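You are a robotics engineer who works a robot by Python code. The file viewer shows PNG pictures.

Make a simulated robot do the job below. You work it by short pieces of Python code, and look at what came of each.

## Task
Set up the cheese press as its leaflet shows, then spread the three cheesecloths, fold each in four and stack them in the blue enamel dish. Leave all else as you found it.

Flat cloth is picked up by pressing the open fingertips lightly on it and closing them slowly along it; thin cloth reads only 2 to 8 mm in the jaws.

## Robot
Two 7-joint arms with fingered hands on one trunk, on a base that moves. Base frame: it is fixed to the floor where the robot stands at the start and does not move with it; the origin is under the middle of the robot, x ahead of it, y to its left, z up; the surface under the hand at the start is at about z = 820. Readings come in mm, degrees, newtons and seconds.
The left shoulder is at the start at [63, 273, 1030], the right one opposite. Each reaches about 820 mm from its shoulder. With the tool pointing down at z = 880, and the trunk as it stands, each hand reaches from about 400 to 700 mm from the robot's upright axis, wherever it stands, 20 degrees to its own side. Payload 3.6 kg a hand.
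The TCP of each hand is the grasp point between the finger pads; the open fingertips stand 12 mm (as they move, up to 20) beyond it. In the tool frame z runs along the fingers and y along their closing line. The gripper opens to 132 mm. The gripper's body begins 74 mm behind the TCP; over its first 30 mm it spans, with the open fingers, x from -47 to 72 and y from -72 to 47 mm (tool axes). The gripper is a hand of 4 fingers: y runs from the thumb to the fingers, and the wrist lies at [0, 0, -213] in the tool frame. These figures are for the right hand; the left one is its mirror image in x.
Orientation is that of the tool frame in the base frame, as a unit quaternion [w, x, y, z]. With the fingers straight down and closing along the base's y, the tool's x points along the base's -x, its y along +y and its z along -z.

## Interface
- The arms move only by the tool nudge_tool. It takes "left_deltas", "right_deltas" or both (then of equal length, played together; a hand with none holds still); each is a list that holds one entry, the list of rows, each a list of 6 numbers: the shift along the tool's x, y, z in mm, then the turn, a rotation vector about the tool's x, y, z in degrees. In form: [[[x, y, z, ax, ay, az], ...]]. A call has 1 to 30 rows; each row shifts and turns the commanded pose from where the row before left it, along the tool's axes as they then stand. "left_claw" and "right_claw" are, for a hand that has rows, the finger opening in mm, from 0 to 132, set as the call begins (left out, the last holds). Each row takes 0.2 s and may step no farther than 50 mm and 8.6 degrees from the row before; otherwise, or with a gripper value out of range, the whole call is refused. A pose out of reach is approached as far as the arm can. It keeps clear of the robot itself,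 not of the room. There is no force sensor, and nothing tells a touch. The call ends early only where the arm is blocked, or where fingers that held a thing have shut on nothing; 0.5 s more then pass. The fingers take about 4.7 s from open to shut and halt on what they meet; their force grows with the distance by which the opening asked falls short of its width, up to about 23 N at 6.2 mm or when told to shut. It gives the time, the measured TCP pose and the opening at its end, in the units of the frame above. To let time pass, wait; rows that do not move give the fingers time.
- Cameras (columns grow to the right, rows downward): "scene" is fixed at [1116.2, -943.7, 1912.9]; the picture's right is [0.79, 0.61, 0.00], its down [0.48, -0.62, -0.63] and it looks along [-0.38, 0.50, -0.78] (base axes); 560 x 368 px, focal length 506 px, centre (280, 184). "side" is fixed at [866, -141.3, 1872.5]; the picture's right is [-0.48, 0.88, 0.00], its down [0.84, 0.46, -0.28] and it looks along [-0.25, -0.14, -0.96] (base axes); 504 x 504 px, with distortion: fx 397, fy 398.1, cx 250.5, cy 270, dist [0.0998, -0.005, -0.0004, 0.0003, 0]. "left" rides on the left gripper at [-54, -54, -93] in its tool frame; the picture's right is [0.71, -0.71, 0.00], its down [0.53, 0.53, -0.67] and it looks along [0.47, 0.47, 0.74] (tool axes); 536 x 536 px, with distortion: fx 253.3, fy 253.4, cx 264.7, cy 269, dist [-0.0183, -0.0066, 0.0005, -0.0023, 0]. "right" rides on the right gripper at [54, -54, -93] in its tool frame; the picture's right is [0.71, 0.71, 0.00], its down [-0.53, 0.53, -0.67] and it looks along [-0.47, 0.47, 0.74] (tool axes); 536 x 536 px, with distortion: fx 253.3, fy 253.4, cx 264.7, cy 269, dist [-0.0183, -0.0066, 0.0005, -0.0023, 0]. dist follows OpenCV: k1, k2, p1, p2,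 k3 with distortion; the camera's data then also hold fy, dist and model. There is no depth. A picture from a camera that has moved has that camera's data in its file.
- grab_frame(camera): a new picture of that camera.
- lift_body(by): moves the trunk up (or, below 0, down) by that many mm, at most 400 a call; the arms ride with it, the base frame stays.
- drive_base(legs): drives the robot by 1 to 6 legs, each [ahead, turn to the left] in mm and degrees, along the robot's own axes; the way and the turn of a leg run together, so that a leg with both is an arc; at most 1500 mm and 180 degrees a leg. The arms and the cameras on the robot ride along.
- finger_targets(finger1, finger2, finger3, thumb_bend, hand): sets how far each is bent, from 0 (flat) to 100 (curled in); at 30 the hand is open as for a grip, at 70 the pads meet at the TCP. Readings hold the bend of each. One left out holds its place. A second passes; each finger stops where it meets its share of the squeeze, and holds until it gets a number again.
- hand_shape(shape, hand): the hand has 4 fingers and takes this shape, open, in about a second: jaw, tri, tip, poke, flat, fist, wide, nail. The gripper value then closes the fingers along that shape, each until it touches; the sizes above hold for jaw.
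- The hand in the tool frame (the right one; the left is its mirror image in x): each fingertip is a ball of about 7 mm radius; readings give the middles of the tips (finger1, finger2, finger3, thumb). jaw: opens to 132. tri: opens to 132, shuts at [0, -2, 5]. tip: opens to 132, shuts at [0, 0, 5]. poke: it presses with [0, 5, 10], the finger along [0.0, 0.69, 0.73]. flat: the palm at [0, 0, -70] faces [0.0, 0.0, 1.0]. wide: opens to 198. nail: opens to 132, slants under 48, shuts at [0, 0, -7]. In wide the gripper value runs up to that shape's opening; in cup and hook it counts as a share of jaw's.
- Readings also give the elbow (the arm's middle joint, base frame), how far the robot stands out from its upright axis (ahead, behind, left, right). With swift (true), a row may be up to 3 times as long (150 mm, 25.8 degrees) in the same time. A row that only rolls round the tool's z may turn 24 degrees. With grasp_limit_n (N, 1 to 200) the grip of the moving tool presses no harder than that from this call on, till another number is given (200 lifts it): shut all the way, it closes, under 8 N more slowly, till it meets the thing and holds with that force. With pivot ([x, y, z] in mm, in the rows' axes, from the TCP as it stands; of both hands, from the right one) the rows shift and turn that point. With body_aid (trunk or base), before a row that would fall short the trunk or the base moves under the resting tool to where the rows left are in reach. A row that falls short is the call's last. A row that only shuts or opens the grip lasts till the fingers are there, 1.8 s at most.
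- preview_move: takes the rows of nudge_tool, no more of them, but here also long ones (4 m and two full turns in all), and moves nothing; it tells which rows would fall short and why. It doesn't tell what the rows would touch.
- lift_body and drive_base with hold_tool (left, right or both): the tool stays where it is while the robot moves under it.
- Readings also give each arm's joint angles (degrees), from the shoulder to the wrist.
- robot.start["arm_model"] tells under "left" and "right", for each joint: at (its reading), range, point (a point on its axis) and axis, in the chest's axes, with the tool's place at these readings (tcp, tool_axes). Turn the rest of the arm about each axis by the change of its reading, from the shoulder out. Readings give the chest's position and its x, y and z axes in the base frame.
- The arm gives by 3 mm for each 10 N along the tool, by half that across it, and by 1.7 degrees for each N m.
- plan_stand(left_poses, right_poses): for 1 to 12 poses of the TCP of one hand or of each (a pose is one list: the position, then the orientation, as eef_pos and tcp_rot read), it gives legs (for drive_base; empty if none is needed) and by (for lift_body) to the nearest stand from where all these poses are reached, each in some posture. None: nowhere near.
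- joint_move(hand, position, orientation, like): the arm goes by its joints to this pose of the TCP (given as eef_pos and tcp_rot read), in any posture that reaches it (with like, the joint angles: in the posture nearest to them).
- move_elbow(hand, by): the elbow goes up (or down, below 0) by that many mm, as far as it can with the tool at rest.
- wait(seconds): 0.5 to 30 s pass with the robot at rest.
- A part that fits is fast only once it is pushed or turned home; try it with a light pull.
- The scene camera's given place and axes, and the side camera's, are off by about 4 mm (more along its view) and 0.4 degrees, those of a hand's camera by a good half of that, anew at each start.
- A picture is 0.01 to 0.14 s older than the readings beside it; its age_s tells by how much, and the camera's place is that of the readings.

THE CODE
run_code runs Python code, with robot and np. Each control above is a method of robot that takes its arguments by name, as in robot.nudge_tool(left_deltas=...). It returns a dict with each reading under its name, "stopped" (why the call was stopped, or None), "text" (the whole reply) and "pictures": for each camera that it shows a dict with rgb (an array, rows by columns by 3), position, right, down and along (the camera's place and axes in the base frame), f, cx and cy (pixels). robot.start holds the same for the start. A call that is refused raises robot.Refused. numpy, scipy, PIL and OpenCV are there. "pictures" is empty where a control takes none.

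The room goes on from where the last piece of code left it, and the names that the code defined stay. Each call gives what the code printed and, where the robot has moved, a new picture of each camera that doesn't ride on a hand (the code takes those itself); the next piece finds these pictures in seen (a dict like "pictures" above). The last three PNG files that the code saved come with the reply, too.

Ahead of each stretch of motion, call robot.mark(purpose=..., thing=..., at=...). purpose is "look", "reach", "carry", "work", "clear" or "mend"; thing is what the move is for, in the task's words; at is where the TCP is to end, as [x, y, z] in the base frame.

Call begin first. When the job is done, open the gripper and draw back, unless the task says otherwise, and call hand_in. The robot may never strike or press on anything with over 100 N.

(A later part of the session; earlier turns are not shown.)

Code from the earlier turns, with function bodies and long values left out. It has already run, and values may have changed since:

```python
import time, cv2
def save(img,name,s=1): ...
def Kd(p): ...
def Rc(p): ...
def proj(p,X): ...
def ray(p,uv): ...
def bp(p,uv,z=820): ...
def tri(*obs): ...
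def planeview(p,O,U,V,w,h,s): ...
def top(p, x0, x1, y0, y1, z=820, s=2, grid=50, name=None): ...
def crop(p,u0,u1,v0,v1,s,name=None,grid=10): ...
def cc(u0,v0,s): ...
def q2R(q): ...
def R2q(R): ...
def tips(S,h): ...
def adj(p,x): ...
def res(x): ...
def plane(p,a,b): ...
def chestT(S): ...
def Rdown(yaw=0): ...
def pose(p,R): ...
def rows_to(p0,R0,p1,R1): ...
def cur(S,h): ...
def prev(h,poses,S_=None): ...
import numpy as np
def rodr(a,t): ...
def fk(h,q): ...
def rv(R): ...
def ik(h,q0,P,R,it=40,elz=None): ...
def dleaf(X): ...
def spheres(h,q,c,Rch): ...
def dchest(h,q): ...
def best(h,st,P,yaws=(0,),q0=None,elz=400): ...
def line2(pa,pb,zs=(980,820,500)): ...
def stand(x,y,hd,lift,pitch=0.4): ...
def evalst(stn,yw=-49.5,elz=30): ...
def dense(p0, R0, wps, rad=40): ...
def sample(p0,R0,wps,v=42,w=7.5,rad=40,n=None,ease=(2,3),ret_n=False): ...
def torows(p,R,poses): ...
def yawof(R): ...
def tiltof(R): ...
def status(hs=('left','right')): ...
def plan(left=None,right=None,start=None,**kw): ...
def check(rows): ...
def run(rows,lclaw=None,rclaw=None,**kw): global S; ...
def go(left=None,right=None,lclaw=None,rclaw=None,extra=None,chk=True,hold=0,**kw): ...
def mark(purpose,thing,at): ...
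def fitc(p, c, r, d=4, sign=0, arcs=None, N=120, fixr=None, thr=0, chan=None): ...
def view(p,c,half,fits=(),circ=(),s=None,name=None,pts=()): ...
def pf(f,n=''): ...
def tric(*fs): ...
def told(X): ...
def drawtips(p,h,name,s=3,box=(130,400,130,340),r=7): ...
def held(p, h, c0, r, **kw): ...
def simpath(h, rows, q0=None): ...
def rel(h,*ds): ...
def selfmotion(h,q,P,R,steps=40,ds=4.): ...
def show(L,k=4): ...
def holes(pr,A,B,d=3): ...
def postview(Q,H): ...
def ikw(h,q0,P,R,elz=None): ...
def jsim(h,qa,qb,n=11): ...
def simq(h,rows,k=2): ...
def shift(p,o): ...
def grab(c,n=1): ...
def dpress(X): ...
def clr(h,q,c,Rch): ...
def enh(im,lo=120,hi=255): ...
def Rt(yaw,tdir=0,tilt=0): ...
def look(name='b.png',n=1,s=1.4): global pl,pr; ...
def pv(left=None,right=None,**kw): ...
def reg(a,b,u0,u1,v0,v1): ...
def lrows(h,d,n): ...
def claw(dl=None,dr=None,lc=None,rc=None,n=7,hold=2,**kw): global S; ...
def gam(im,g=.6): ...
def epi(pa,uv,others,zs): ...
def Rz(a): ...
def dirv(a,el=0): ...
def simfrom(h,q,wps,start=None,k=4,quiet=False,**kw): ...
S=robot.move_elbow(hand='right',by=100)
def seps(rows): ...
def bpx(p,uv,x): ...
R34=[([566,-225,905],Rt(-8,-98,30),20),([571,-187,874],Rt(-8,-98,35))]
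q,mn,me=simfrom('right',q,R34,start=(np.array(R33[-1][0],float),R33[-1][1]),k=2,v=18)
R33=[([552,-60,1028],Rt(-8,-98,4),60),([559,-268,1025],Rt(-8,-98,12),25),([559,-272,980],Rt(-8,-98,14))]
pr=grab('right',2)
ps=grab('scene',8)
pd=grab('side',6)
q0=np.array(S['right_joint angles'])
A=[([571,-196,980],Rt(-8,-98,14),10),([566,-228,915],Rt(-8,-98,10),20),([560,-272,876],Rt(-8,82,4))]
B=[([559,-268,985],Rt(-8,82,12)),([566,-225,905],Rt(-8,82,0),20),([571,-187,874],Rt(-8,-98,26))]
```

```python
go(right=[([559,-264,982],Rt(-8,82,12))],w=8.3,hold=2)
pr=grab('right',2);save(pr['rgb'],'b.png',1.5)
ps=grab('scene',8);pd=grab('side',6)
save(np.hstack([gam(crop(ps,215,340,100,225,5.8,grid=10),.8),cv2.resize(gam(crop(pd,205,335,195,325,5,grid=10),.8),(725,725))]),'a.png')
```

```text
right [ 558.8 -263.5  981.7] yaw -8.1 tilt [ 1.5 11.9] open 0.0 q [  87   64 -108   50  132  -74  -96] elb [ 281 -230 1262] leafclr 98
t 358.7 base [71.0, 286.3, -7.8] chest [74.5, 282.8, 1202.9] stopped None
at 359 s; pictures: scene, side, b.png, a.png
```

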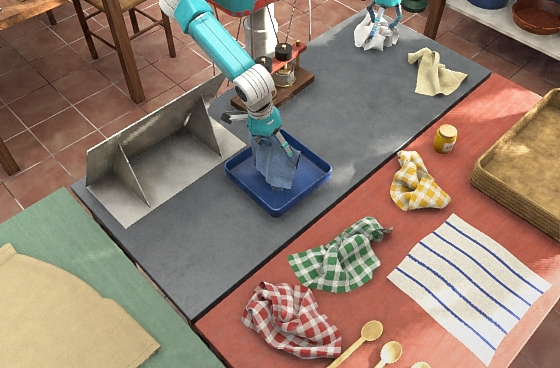

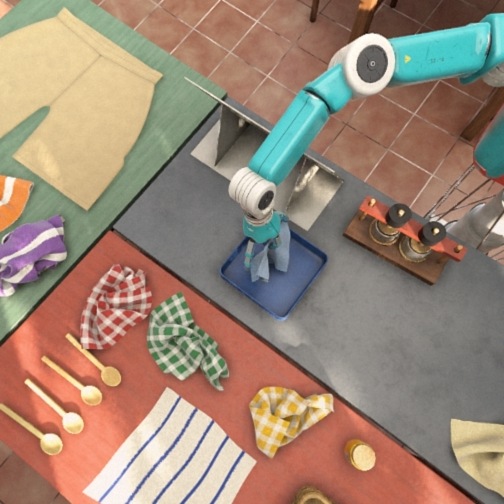

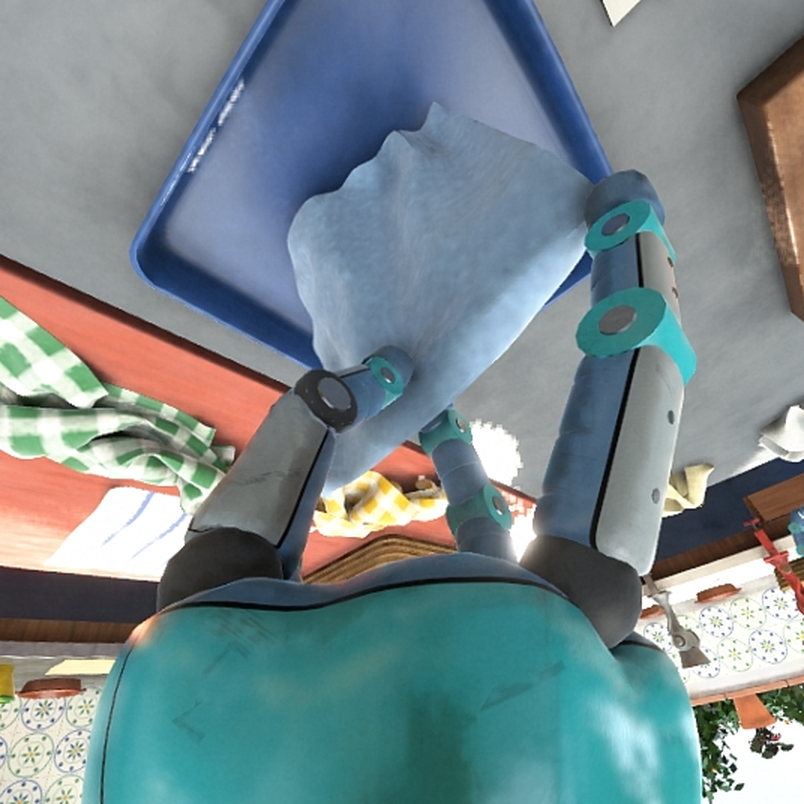

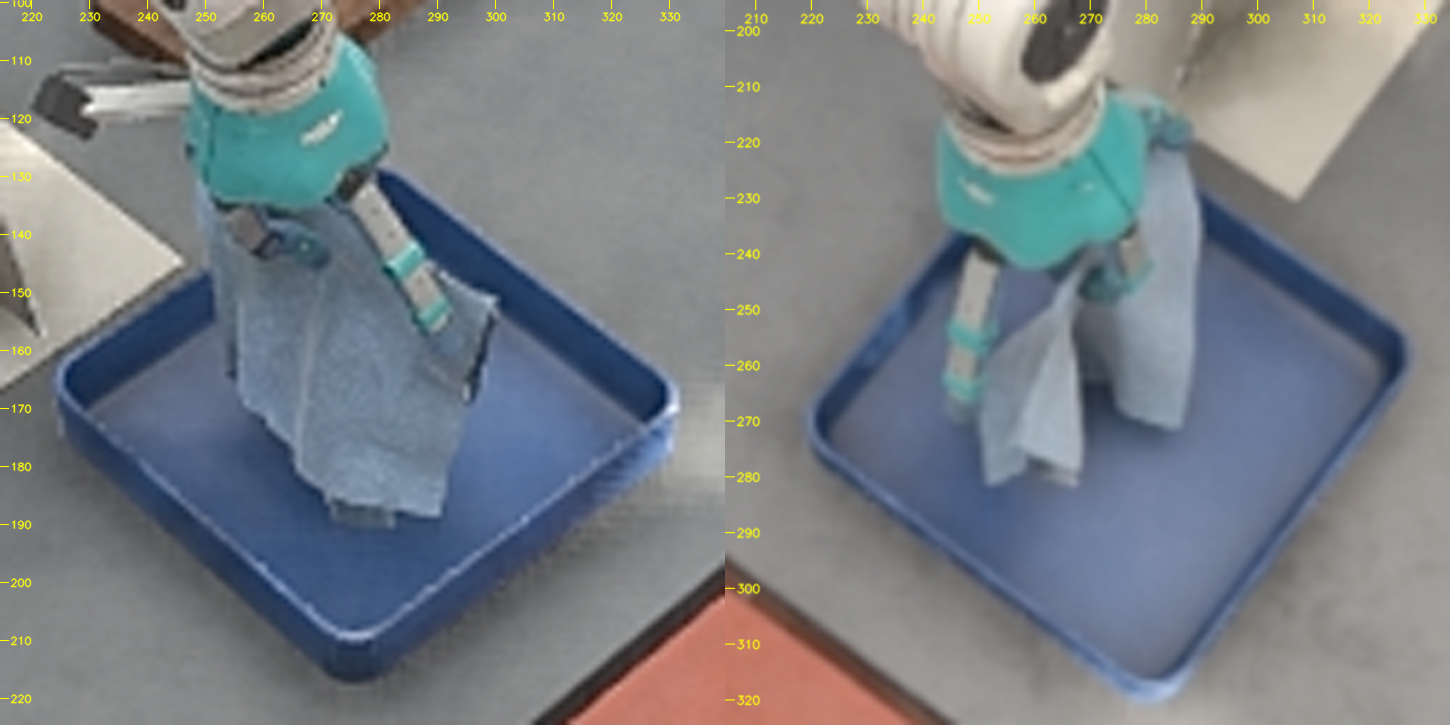

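```python
q0=np.array(S['right_joint angles'])
Ls=selfmotion('right',q0,*cur(S,'right'));show(Ls,4)
A=[([571,-200,980],Rt(-8,-98,6),10),([566,-232,912],Rt(-8,-98,4),20),([560,-270,876],Rt(-8,82,3))]
for zmin in (1262,1290,1305):
    qq=[x for x in Ls if x[1][2]>=zmin-2][-1][0];print(zmin,simfrom('right',qq,A,k=20,v=20)[1:])
```

```text
[  99   57 -141   49  161  -68 -107] [ 304 -200 1292] 108
[  95   60 -130   49  150  -69 -103] [ 296 -212 1283] 108
[  92   62 -119   49  141  -72  -99] [ 289 -221 1272] 104
[  87   63 -108   49  132  -74  -96] [ 283 -229 1259] 97
[ 82  64 -96  49 123 -77 -94] [ 278 -236 1245] 89
[ 77  64 -84  49 115 -81 -92] [ 274 -240 1230] 80
[ 72  63 -72  49 107 -85 -90] [ 272 -242 1214] 69
[ 68  62 -60  49  98 -89 -89] [ 271 -242 1197] 59
[ 63  59 -48  49  89 -93 -89] [ 272 -239 1180] 48
[ 60  56 -37  49  80 -98 -90] [ 274 -234 1163] 37
[  58   53  -25   49   71 -102  -91] [ 278 -227 1148] 27
[  56   49  -15   48   60 -106  -93] [ 284 -217 1134] 17
[  55   45   -5   48   50 -110  -95] [ 291 -205 1122] 7
[  55   41    3   48   42 -112  -98] [ 297 -195 1115] 0
[ 560 -256  982] [  90   63 -112   53  132  -72  -94] [ 285 -226 1269] 102 0
[ 560 -270  876] [  80   55 -113   46  128  -62  -94] [ 305 -211 1211] 34 0
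1262 (34, 0)
[ 560 -256  982] [ 100   57 -140   52  156  -65 -103] [ 303 -199 1298] 108 0
[ 560 -270  876] [  86   51 -135   46  148  -57 -101] [ 321 -193 1229] 47 0
1290 (47, 0)
Traceback (most recent call last):
  File "code157", line 5, in <module>
    qq=[x for x in Ls if x[1][2]>=zmin-2][-1][0];print(zmin,simfrom('right',qq,A,k=20,v=20)[1:])
       ~~~~~~~~~~~~~~~~~~~~~~~~~~~~~~~~~~^^^^
IndexError: list index out of range
at 359 s; pictures: none, as the robot has not moved
```

```python
A=[([571,-200,982],Rt(-8,-98,10),10),([567,-226,918],Rt(-8,-98,10))]
mark('carry','blue cheesecloth',[560,-270,876])
go(right=A,v=20)
pr=grab('right',2);save(pr['rgb'],'b.png',1.5)
ps=grab('scene',8);pd=grab('side',6)
save(np.hstack([gam(crop(ps,215,340,100,225,5.8,grid=10),.8),cv2.resize(gam(crop(pd,205,335,195,325,5,grid=10),.8),(725,725))]),'a.png')
A2=[([560,-272,876],Rt(-8,82,0))]
print(simfrom('right',S['right_joint angles'],A2,k=2,v=16)[1:])
```

```text
right [ 566.7 -225.7  917.6] yaw -8.0 tilt [-1.3 -9.9] open 0.0 q [  92   55 -120   65  112  -62  -70] elb [ 315 -195 1265] leafclr 78
t 361.4 base [71.0, 286.3, -7.8] chest [74.7, 282.9, 1202.6] stopped None
[ 566 -229  914] [  91   55 -119   63  112  -61  -71] [ 315 -197 1260] 74 0
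[ 564 -246  899] [  87   56 -117   59  116  -61  -78] [ 309 -205 1243] 59 0
[ 561 -264  883] [  82   56 -113   52  120  -61  -86] [ 306 -211 1222] 44 0
[ 560 -272  876] [  80   56 -112   48  122  -62  -90] [ 305 -212 1212] 35 0
(35, 0)
at 361 s; pictures: scene, side, b.png, a.png
```

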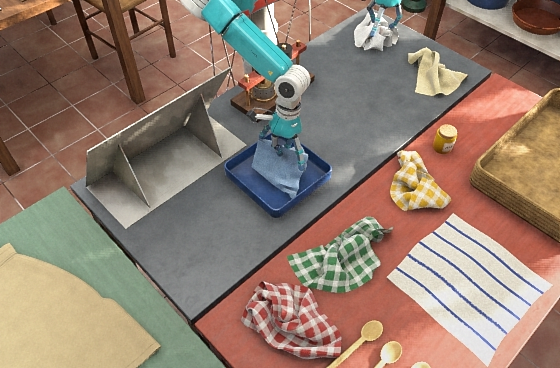

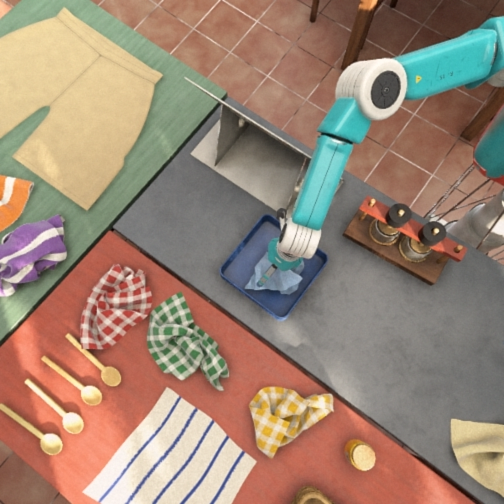

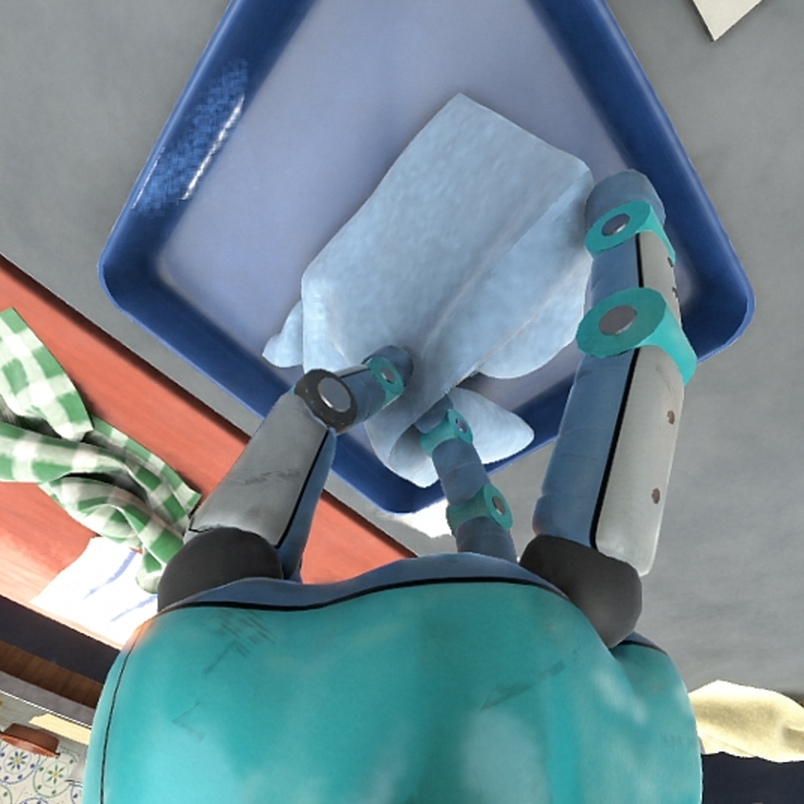

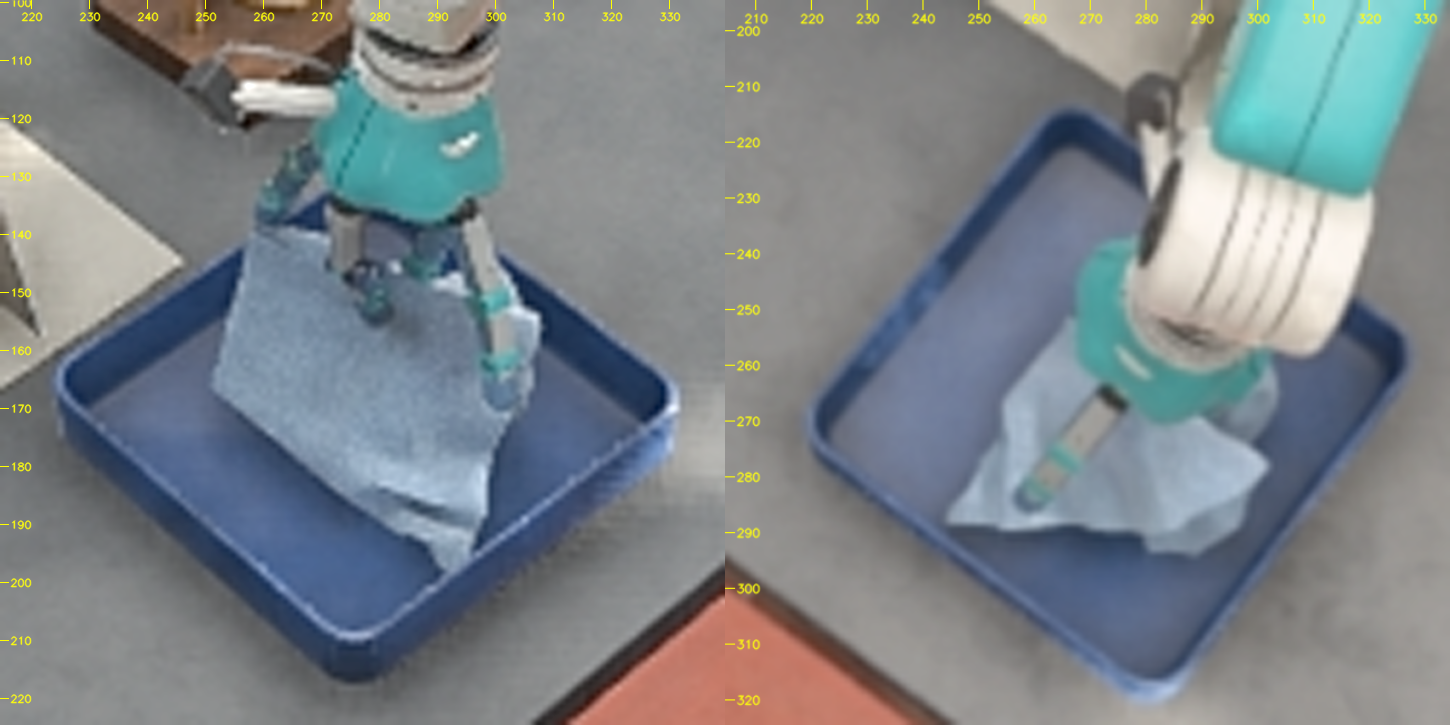

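```python
mark('mend','blue cheesecloth',[560,-285,1015])
A=[([567,-222,975],Rt(-8,-98,4),15),([562,-262,1022],Rt(-8))]
print(simfrom('right',S['right_joint angles'],A,quiet=True)[1:])
go(right=A,v=28)
w=np.array([5,11,17,21,22,22,22,21,17,13,7,2.]);w*=180/w.sum()
rows={'right':[[0,0,0,0,0,float(a)] for a in w]+[[0.]*6]*2}
ok,t=check(rows);print(t);simq('right',rows['right'],4)
if ok: run(rows);status(['right'])
pr=grab('right',2);save(pr['rgb'],'b.png',1.5)
ps=grab('scene',8);pd=grab('side',6)
save(np.hstack([gam(crop(ps,215,340,100,225,5.8,grid=10),.8),cv2.resize(gam(crop(pd,205,335,195,325,5,grid=10),.8),(725,725))]),'a.png')
```

```text
(87, 0)
right [ 561.9 -262.3 1023.1] yaw -7.9 tilt [0.  0.1] open 0.0 q [  98   64 -115   58  123  -74  -86] elb [ 282 -219 1302] leafclr 115
t 363.2 base [71.0, 286.3, -7.8] chest [74.7, 282.8, 1202.7] stopped None
every row is in reach
[ 562 -262 1023] [  98   64 -116   58  123  -74  -81] [ 283 -218 1302] 111 0
[ 562 -262 1023] [ 102   62 -125   58  130  -71  -12] [ 288 -210 1313] 106 0
[ 562 -262 1023] [ 106   59 -137   57  140  -67   66] [ 296 -195 1328] 144 0
[ 562 -262 1023] [ 107   58 -141   57  144  -66   86] [ 298 -190 1331] 144 0
[ 562 -262 1023] [ 107   58 -141   57  144  -66   86] [ 298 -190 1331] 144 0
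right [ 562.6 -262.3 1022.3] yaw 172.3 tilt [-0.1  0.1] open 0.0 q [ 101   62 -123   58  128  -72   92] elb [ 286 -212 1311] leafclr 144
t 366.3 base [71.0, 286.3, -7.8] chest [74.7, 282.8, 1202.8] stopped None
at 367 s; pictures: scene, side, b.png, a.png
```

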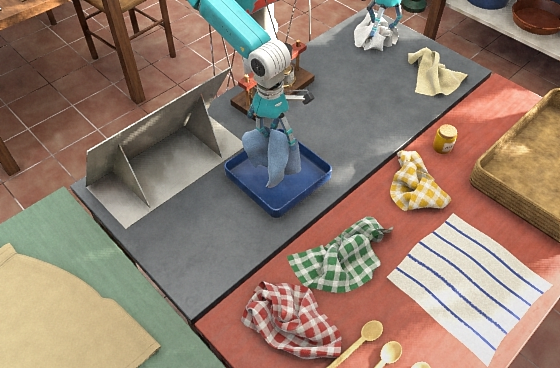

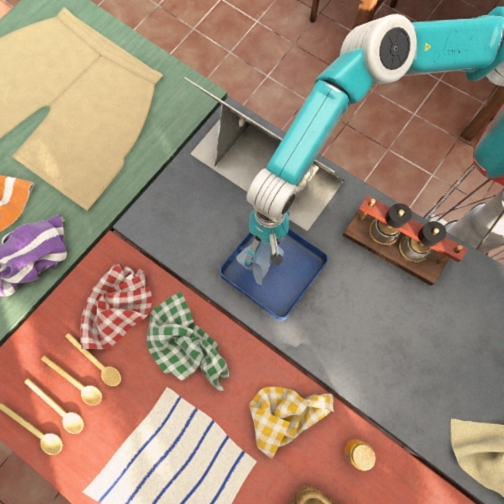

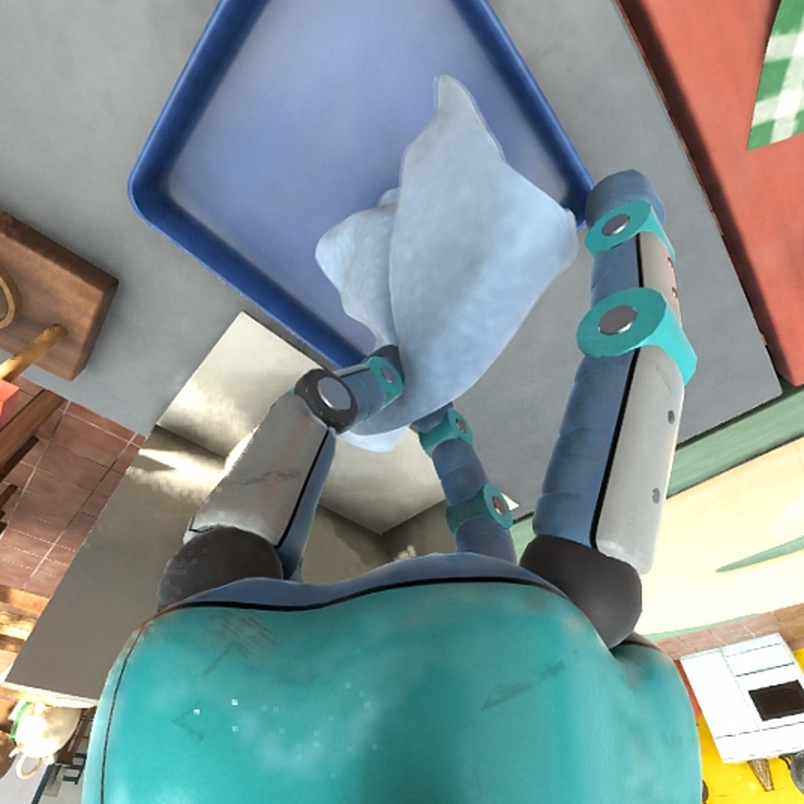

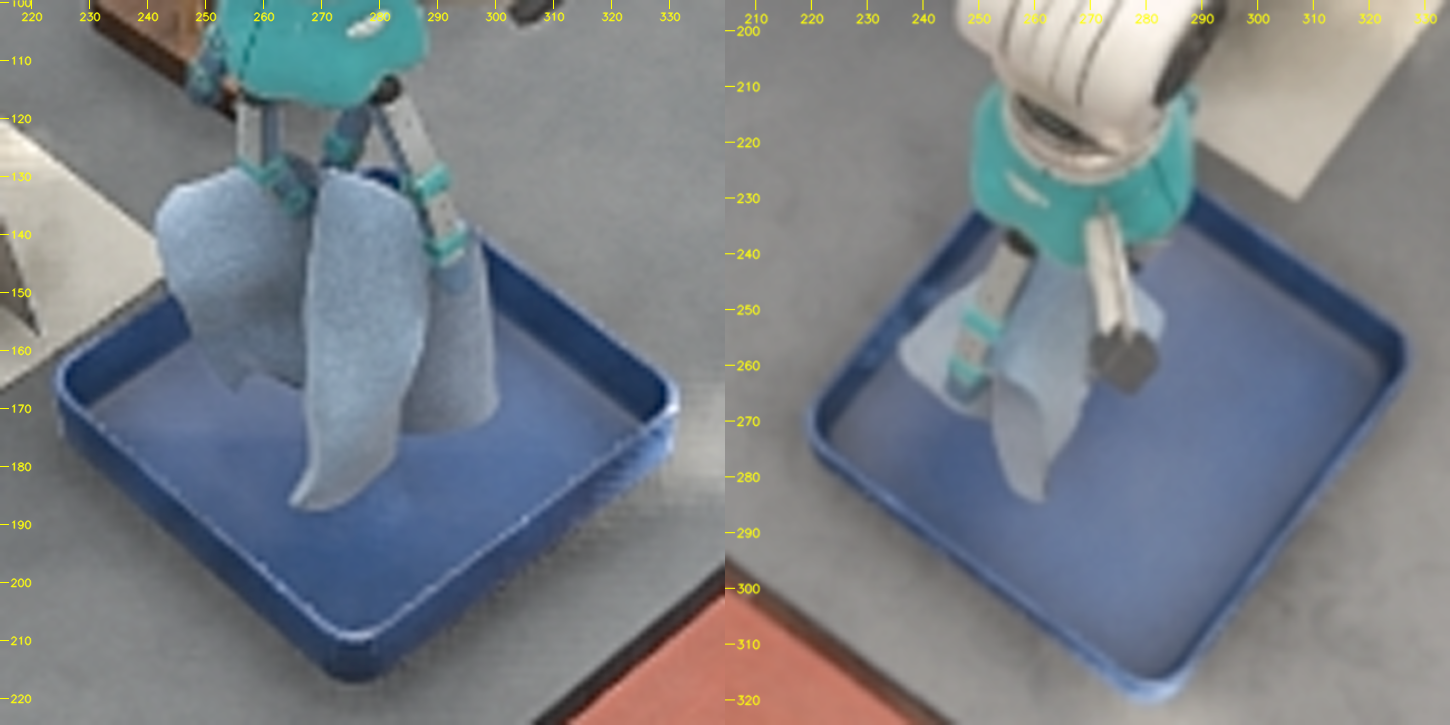

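```python
A=[([557,-312,1005],Rt(172,-98,4),15),([557,-312,968],Rt(172,-98,5),10),([565,-250,905],Rt(172,-98,15),20),([571,-200,872],Rt(172,-98,27))]
pv(right=A,v=18);q,mn,me=simfrom('right',S['right_joint angles'],A,k=3,v=18)
mark('carry','blue cheesecloth',A[-1][0])
if mn>45: go(right=A,v=18)
pr=grab('right',2);save(pr['rgb'],'b.png',1.5)
ps=grab('scene',8);pd=grab('side',6)
save(np.hstack([gam(crop(ps,215,340,100,225,5.8,grid=10),.8),cv2.resize(gam(crop(pd,205,335,195,325,5,grid=10),.8),(725,725))]),'a.png')
```

```text
16 every row is in reach
[ 562 -268 1020] [ 100   62 -123   56  128  -72   91] [ 288 -212 1308] 142 0
[ 557 -310 1000] [  96   61 -124   50  127  -70   87] [ 292 -214 1290] 124 0
[ 559 -299  955] [  94   58 -126   54  124  -64   92] [ 302 -208 1275] 97 0
[ 563 -263  918] [  94   53 -130   60  119  -58  104] [ 320 -188 1270] 81 0
[ 568 -223  887] [  95   44 -135   63  113  -56  119] [ 348 -149 1260] 77 0
[ 571 -200  872] [  95   37 -138   62  110  -58  126] [ 364 -119 1249] 86 0
right [ 571.7 -200.4  872.5] yaw 171.9 tilt [ -4.1 -26.9] open 0.0 q [  90   42 -125   63   98  -65  129] elb [ 353 -144 1234] leafclr 69
t 371.0 base [71.0, 286.3, -7.8] chest [74.8, 283.0, 1199.8] stopped None
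at 371 s; pictures: scene, side, b.png, a.png
```

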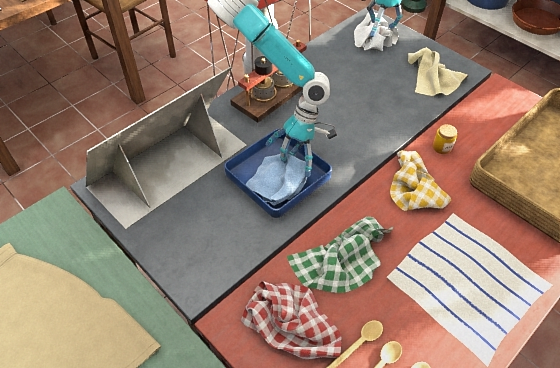

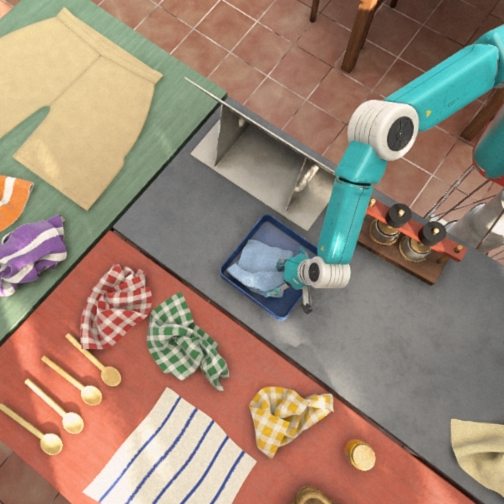

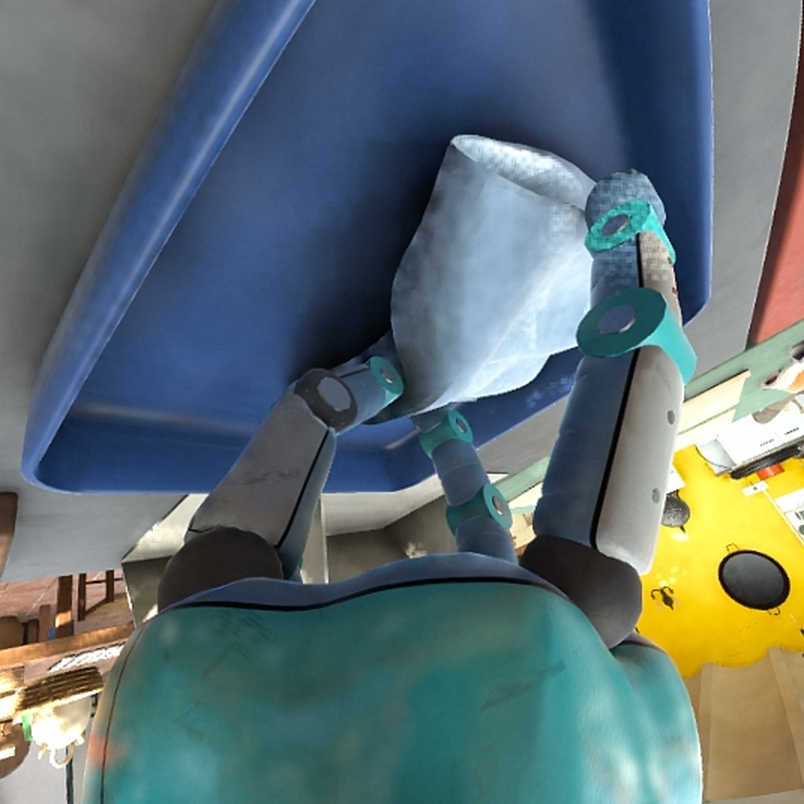

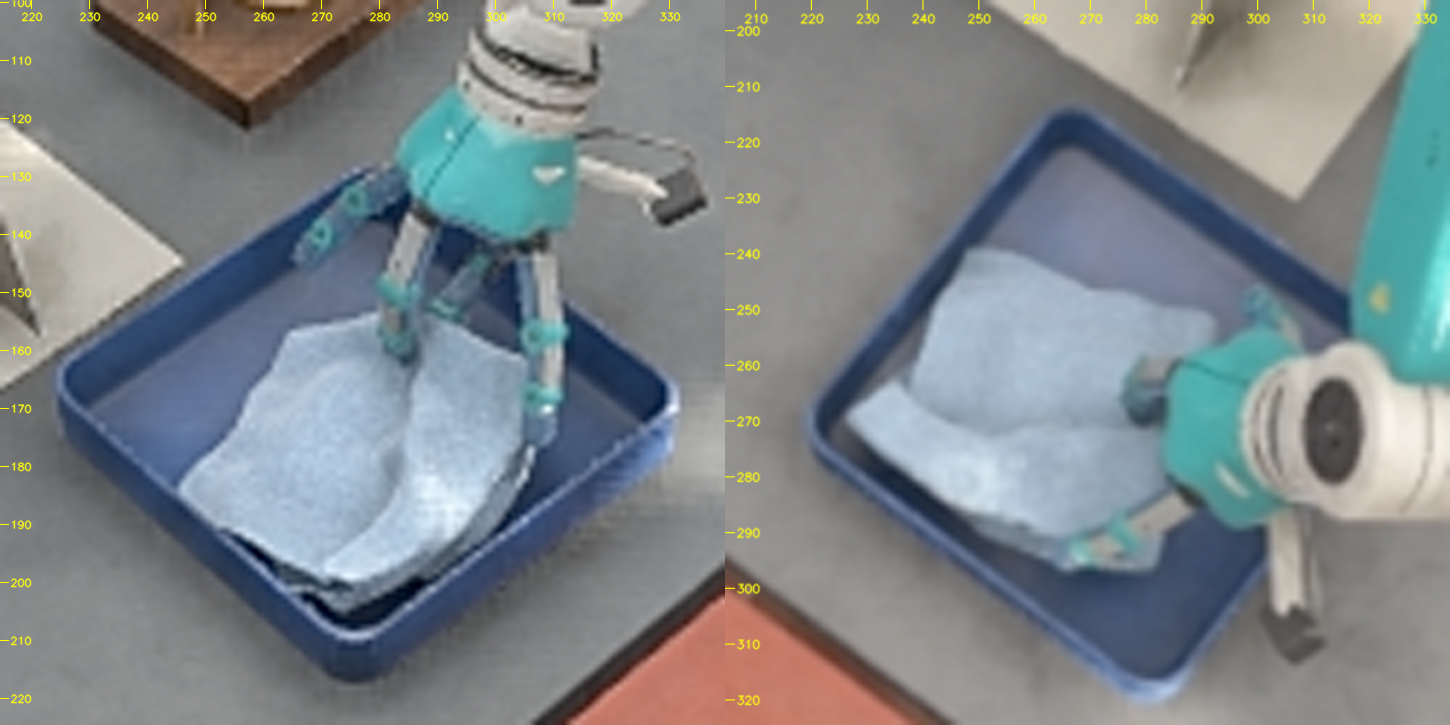

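```python
ps=grab('scene',10);pd=grab('side',10)
save(np.hstack([top(ps,440,700,-360,-100,z=830,s=2.9,grid=25),top(pd,440,700,-360,-100,z=830,s=2.9,grid=25)]),'a.png')
save(crop(pr,200,460,60,310,4,grid=20),'b.png')
```

```text
at 371 s; pictures: a.png, b.png
```

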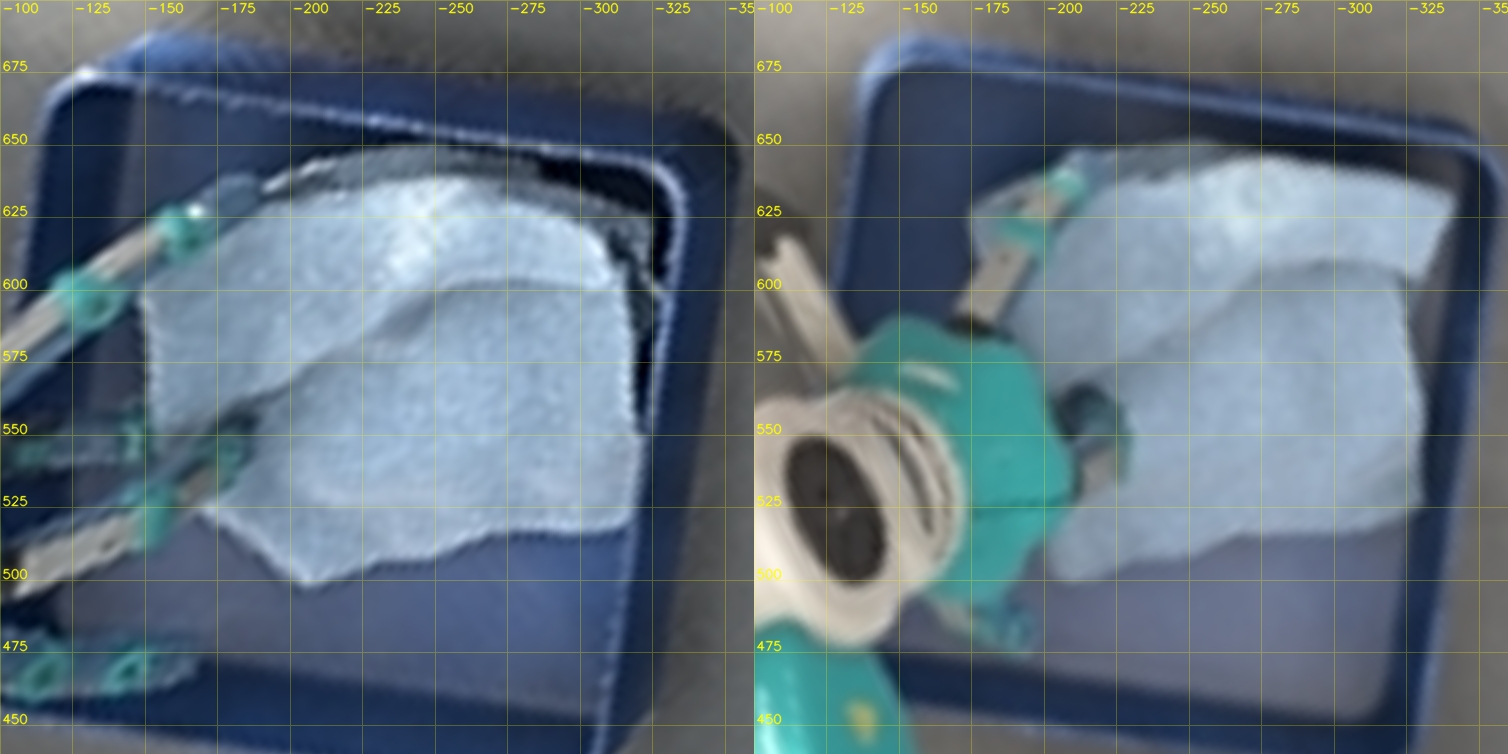

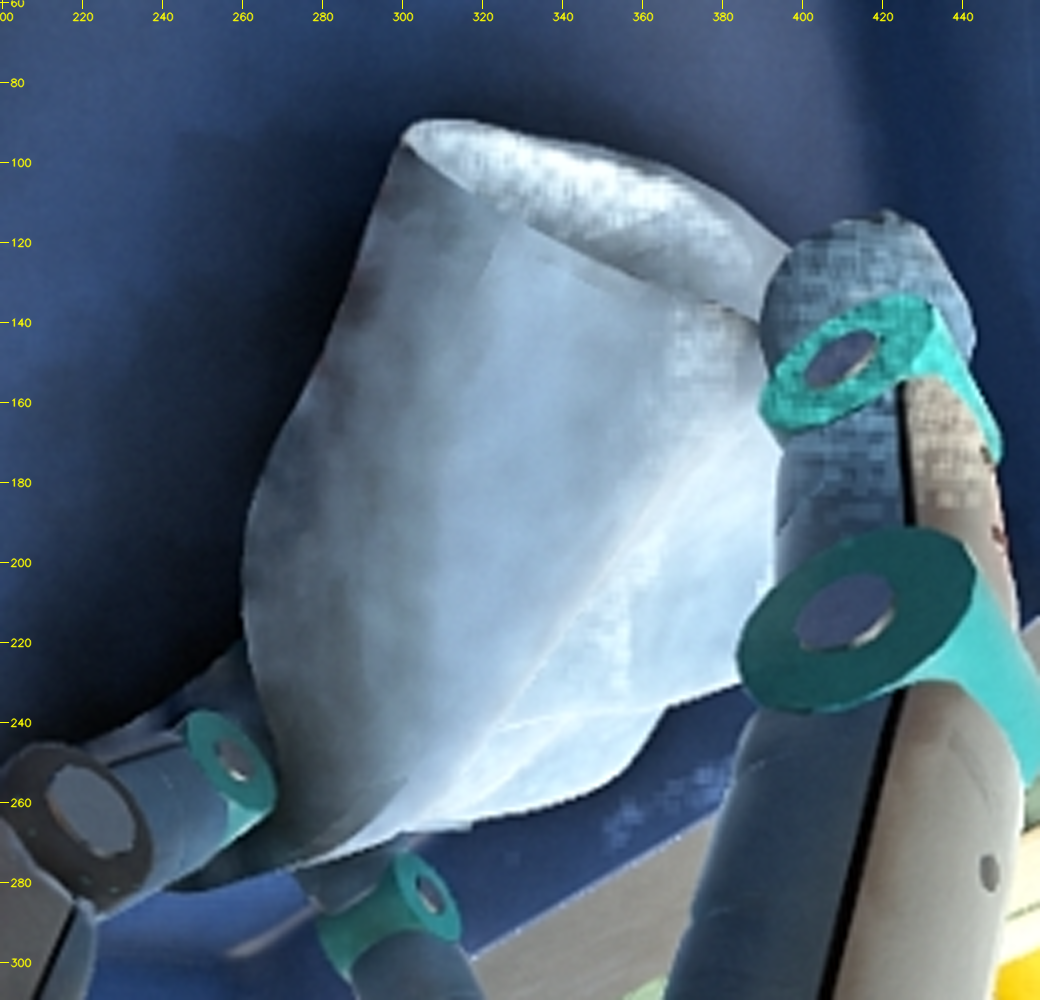

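```python
mark('carry','blue cheesecloth',[563,-178,870])
go(right=[([564,-178,870],Rt(172,-98,27))],n=3)
mark('clear','blue cheesecloth',[560,-90,990])
claw(dr=[0,0,4],rc=30,n=4,hold=2)
A=[([564,-160,930],Rt(172,-98,24),20),([545,-60,1000],Rt(180,-98,8))]
print(simfrom('right',S['right_joint angles'],A,quiet=True)[1:])
go(right=A,v=34)
pr=grab('right',3)
ps=grab('scene',8);pd=grab('side',8)
save(np.hstack([top(ps,440,700,-360,-100,z=830,s=2.9,grid=25),top(pd,440,700,-360,-100,z=830,s=2.9,grid=25)]),'a.png')
save(pr['rgb'],'b.png',1.6);save(gam(crop(ps,215,340,115,225,8,grid=10),.9),'c.png')
```

```text
right [ 563.7 -177.9  870.6] yaw 172.0 tilt [ -3.9 -26.8] open 0.0 q [  92   42 -125   68   97  -65  134] elb [ 354 -140 1240] leafclr 76
t 371.8 base [71.0, 286.3, -7.8] chest [74.9, 283.1, 1199.8] stopped None
right [ 563.6 -178.1  874.3] yaw 172.0 tilt [ -3.9 -26.8] open 32.3 q [  92   42 -125   68   97  -65  133] elb [ 354 -141 1243] leafclr 77
t 373.2 base [71.0, 286.3, -7.8] chest [74.9, 283.0, 1199.8] stopped None
(84, 0)
right [ 544.7  -59.5 1000.7] yaw 179.9 tilt [-1.  -8.1] open 32.3 q [ 105   53 -112   88  108  -70  129] elb [ 319 -167 1327] leafclr 161
t 375.3 base [71.0, 286.3, -7.8] chest [74.4, 283.4, 1202.7] stopped None
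at 375 s; pictures: scene, side, a.png, b.png, c.png
```

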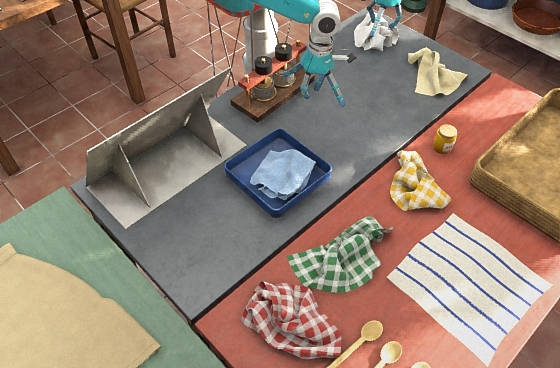

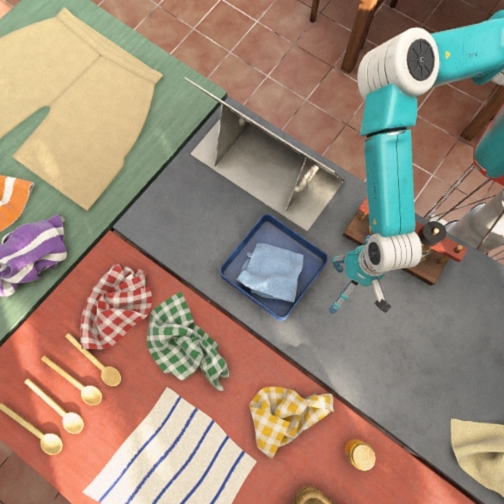

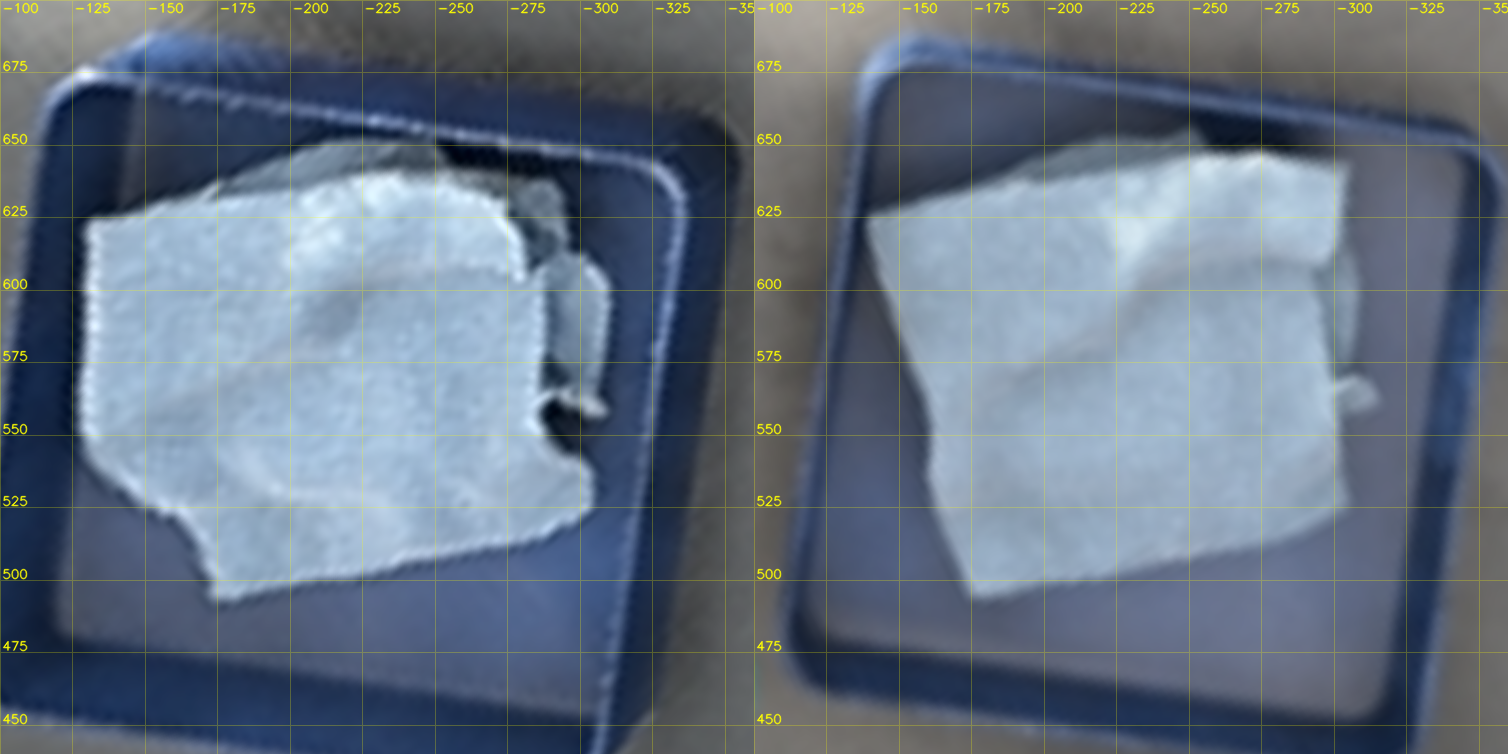

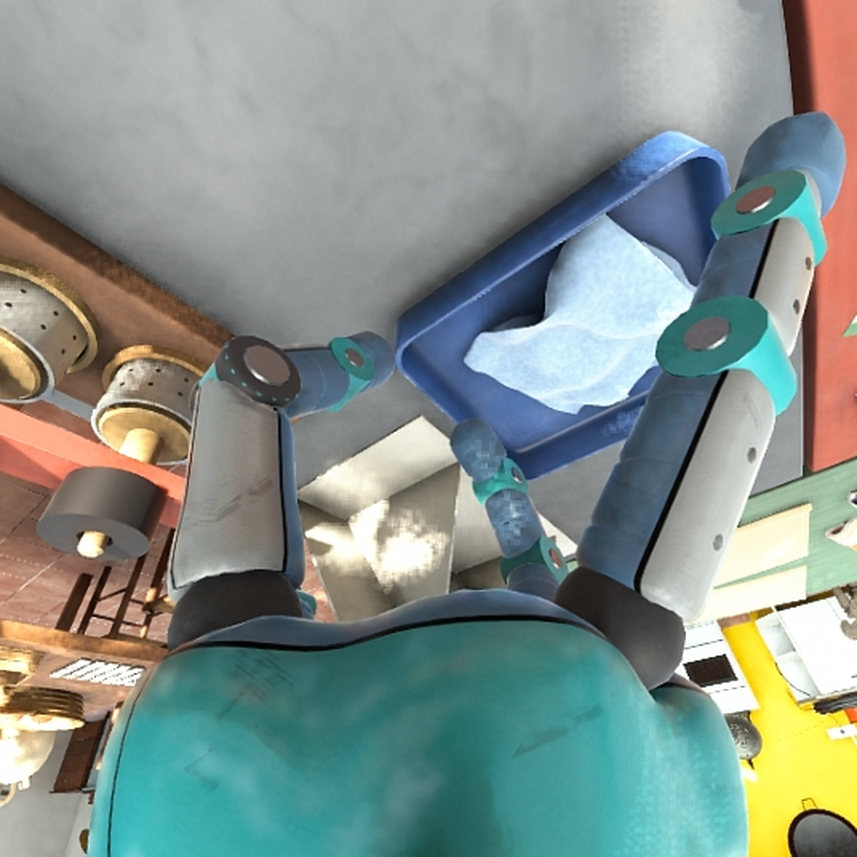

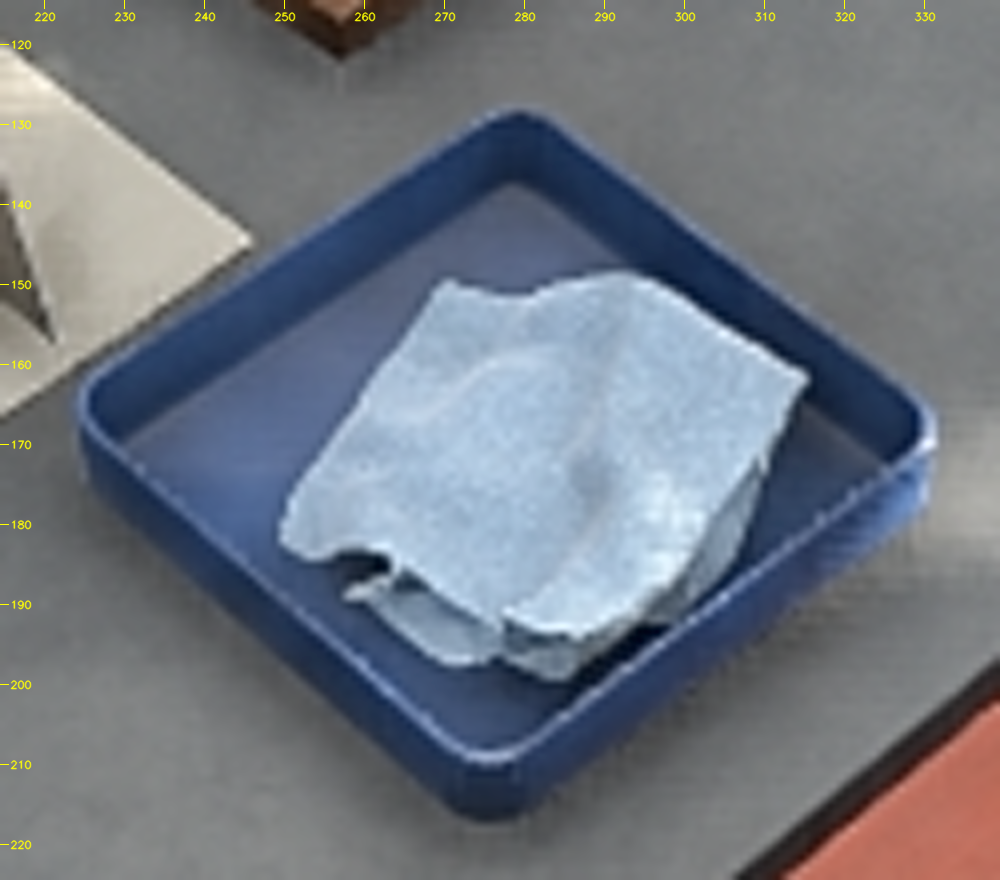

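```python
pr=grab('right',6);ps=grab('scene',14);pd=grab('side',12)
save(crop(pr,275,455,120,275,6.5,grid=10),'b.png')
save(gam(crop(pd,228,312,232,312,11,grid=10),.9),'a.png')
for nm,a,b in (('spine far',(315.3,161.7),(293,302)),('spine near',(270.3,149.8),(303.5,255.3)),('hem near',(250,181.5),(257.8,241.5)),('top far',(284,193.5),(240.5,282))):
    X,e=tri((ps,a),(pd,b));print(nm,np.round(X),np.round(e,1).tolist(),np.round(proj(pr,X)))
for uv in ((380,135),(343,172),(340,198),(291,225)):
    print(uv);epi(pr,uv,(ps,pd),(826,836,846,856))
```

```text
spine far [ 628. -140.  841.] [[0.1, 0.0], [0.0, -0.0]] [372. 127.]
spine near [ 494. -173.  828.] [[0.2, 0.1], [0.0, -0.2]] [287. 223.]
hem near [ 522. -302.  832.] [[-0.8, -0.4], [-0.2, 0.9]] [356. 258.]
top far [ 642. -289.  853.] [[2.8, 1.3], [0.5, -3.0]] [441. 213.]
(380, 135)
[ 632. -162.  826.] [[311.5, 170.6], [284.4, 300.4]]
[ 631. -155.  836.] [[312.7, 166.7], [287.0, 300.4]]
[ 630. -149.  846.] [[314.0, 162.8], [289.8, 300.4]]
[ 629. -142.  856.] [[315.2, 158.9], [292.6, 300.4]]
(343, 172)
[ 583. -169.  826.] [[296.1, 163.9], [290.4, 283.6]]
[ 584. -162.  836.] [[297.8, 160.2], [292.9, 284.1]]
[ 584. -155.  846.] [[299.6, 156.6], [295.4, 284.6]]
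[ 585. -148.  856.] [[301.4, 152.9], [298.0, 285.1]]
(340, 198)
[ 562. -196.  826.] [[284.4, 166.0], [285.1, 272.5]]
[ 563. -188.  836.] [[286.6, 162.3], [287.7, 273.3]]
[ 565. -180.  846.] [[288.7, 158.6], [290.3, 274.1]]
[ 567. -172.  856.] [[290.9, 154.8], [293.1, 275.0]]
(291, 225)
[ 494. -182.  826.] [[268.7, 152.1], [300.7, 254.1]]
[ 498. -175.  836.] [[271.4, 149.0], [302.8, 255.4]]
[ 502. -167.  846.] [[274.0, 145.8], [305.0, 256.7]]
[ 506. -160.  856.] [[276.7, 142.6], [307.3, 258.1]]
at 375 s; pictures: b.png, a.png
```

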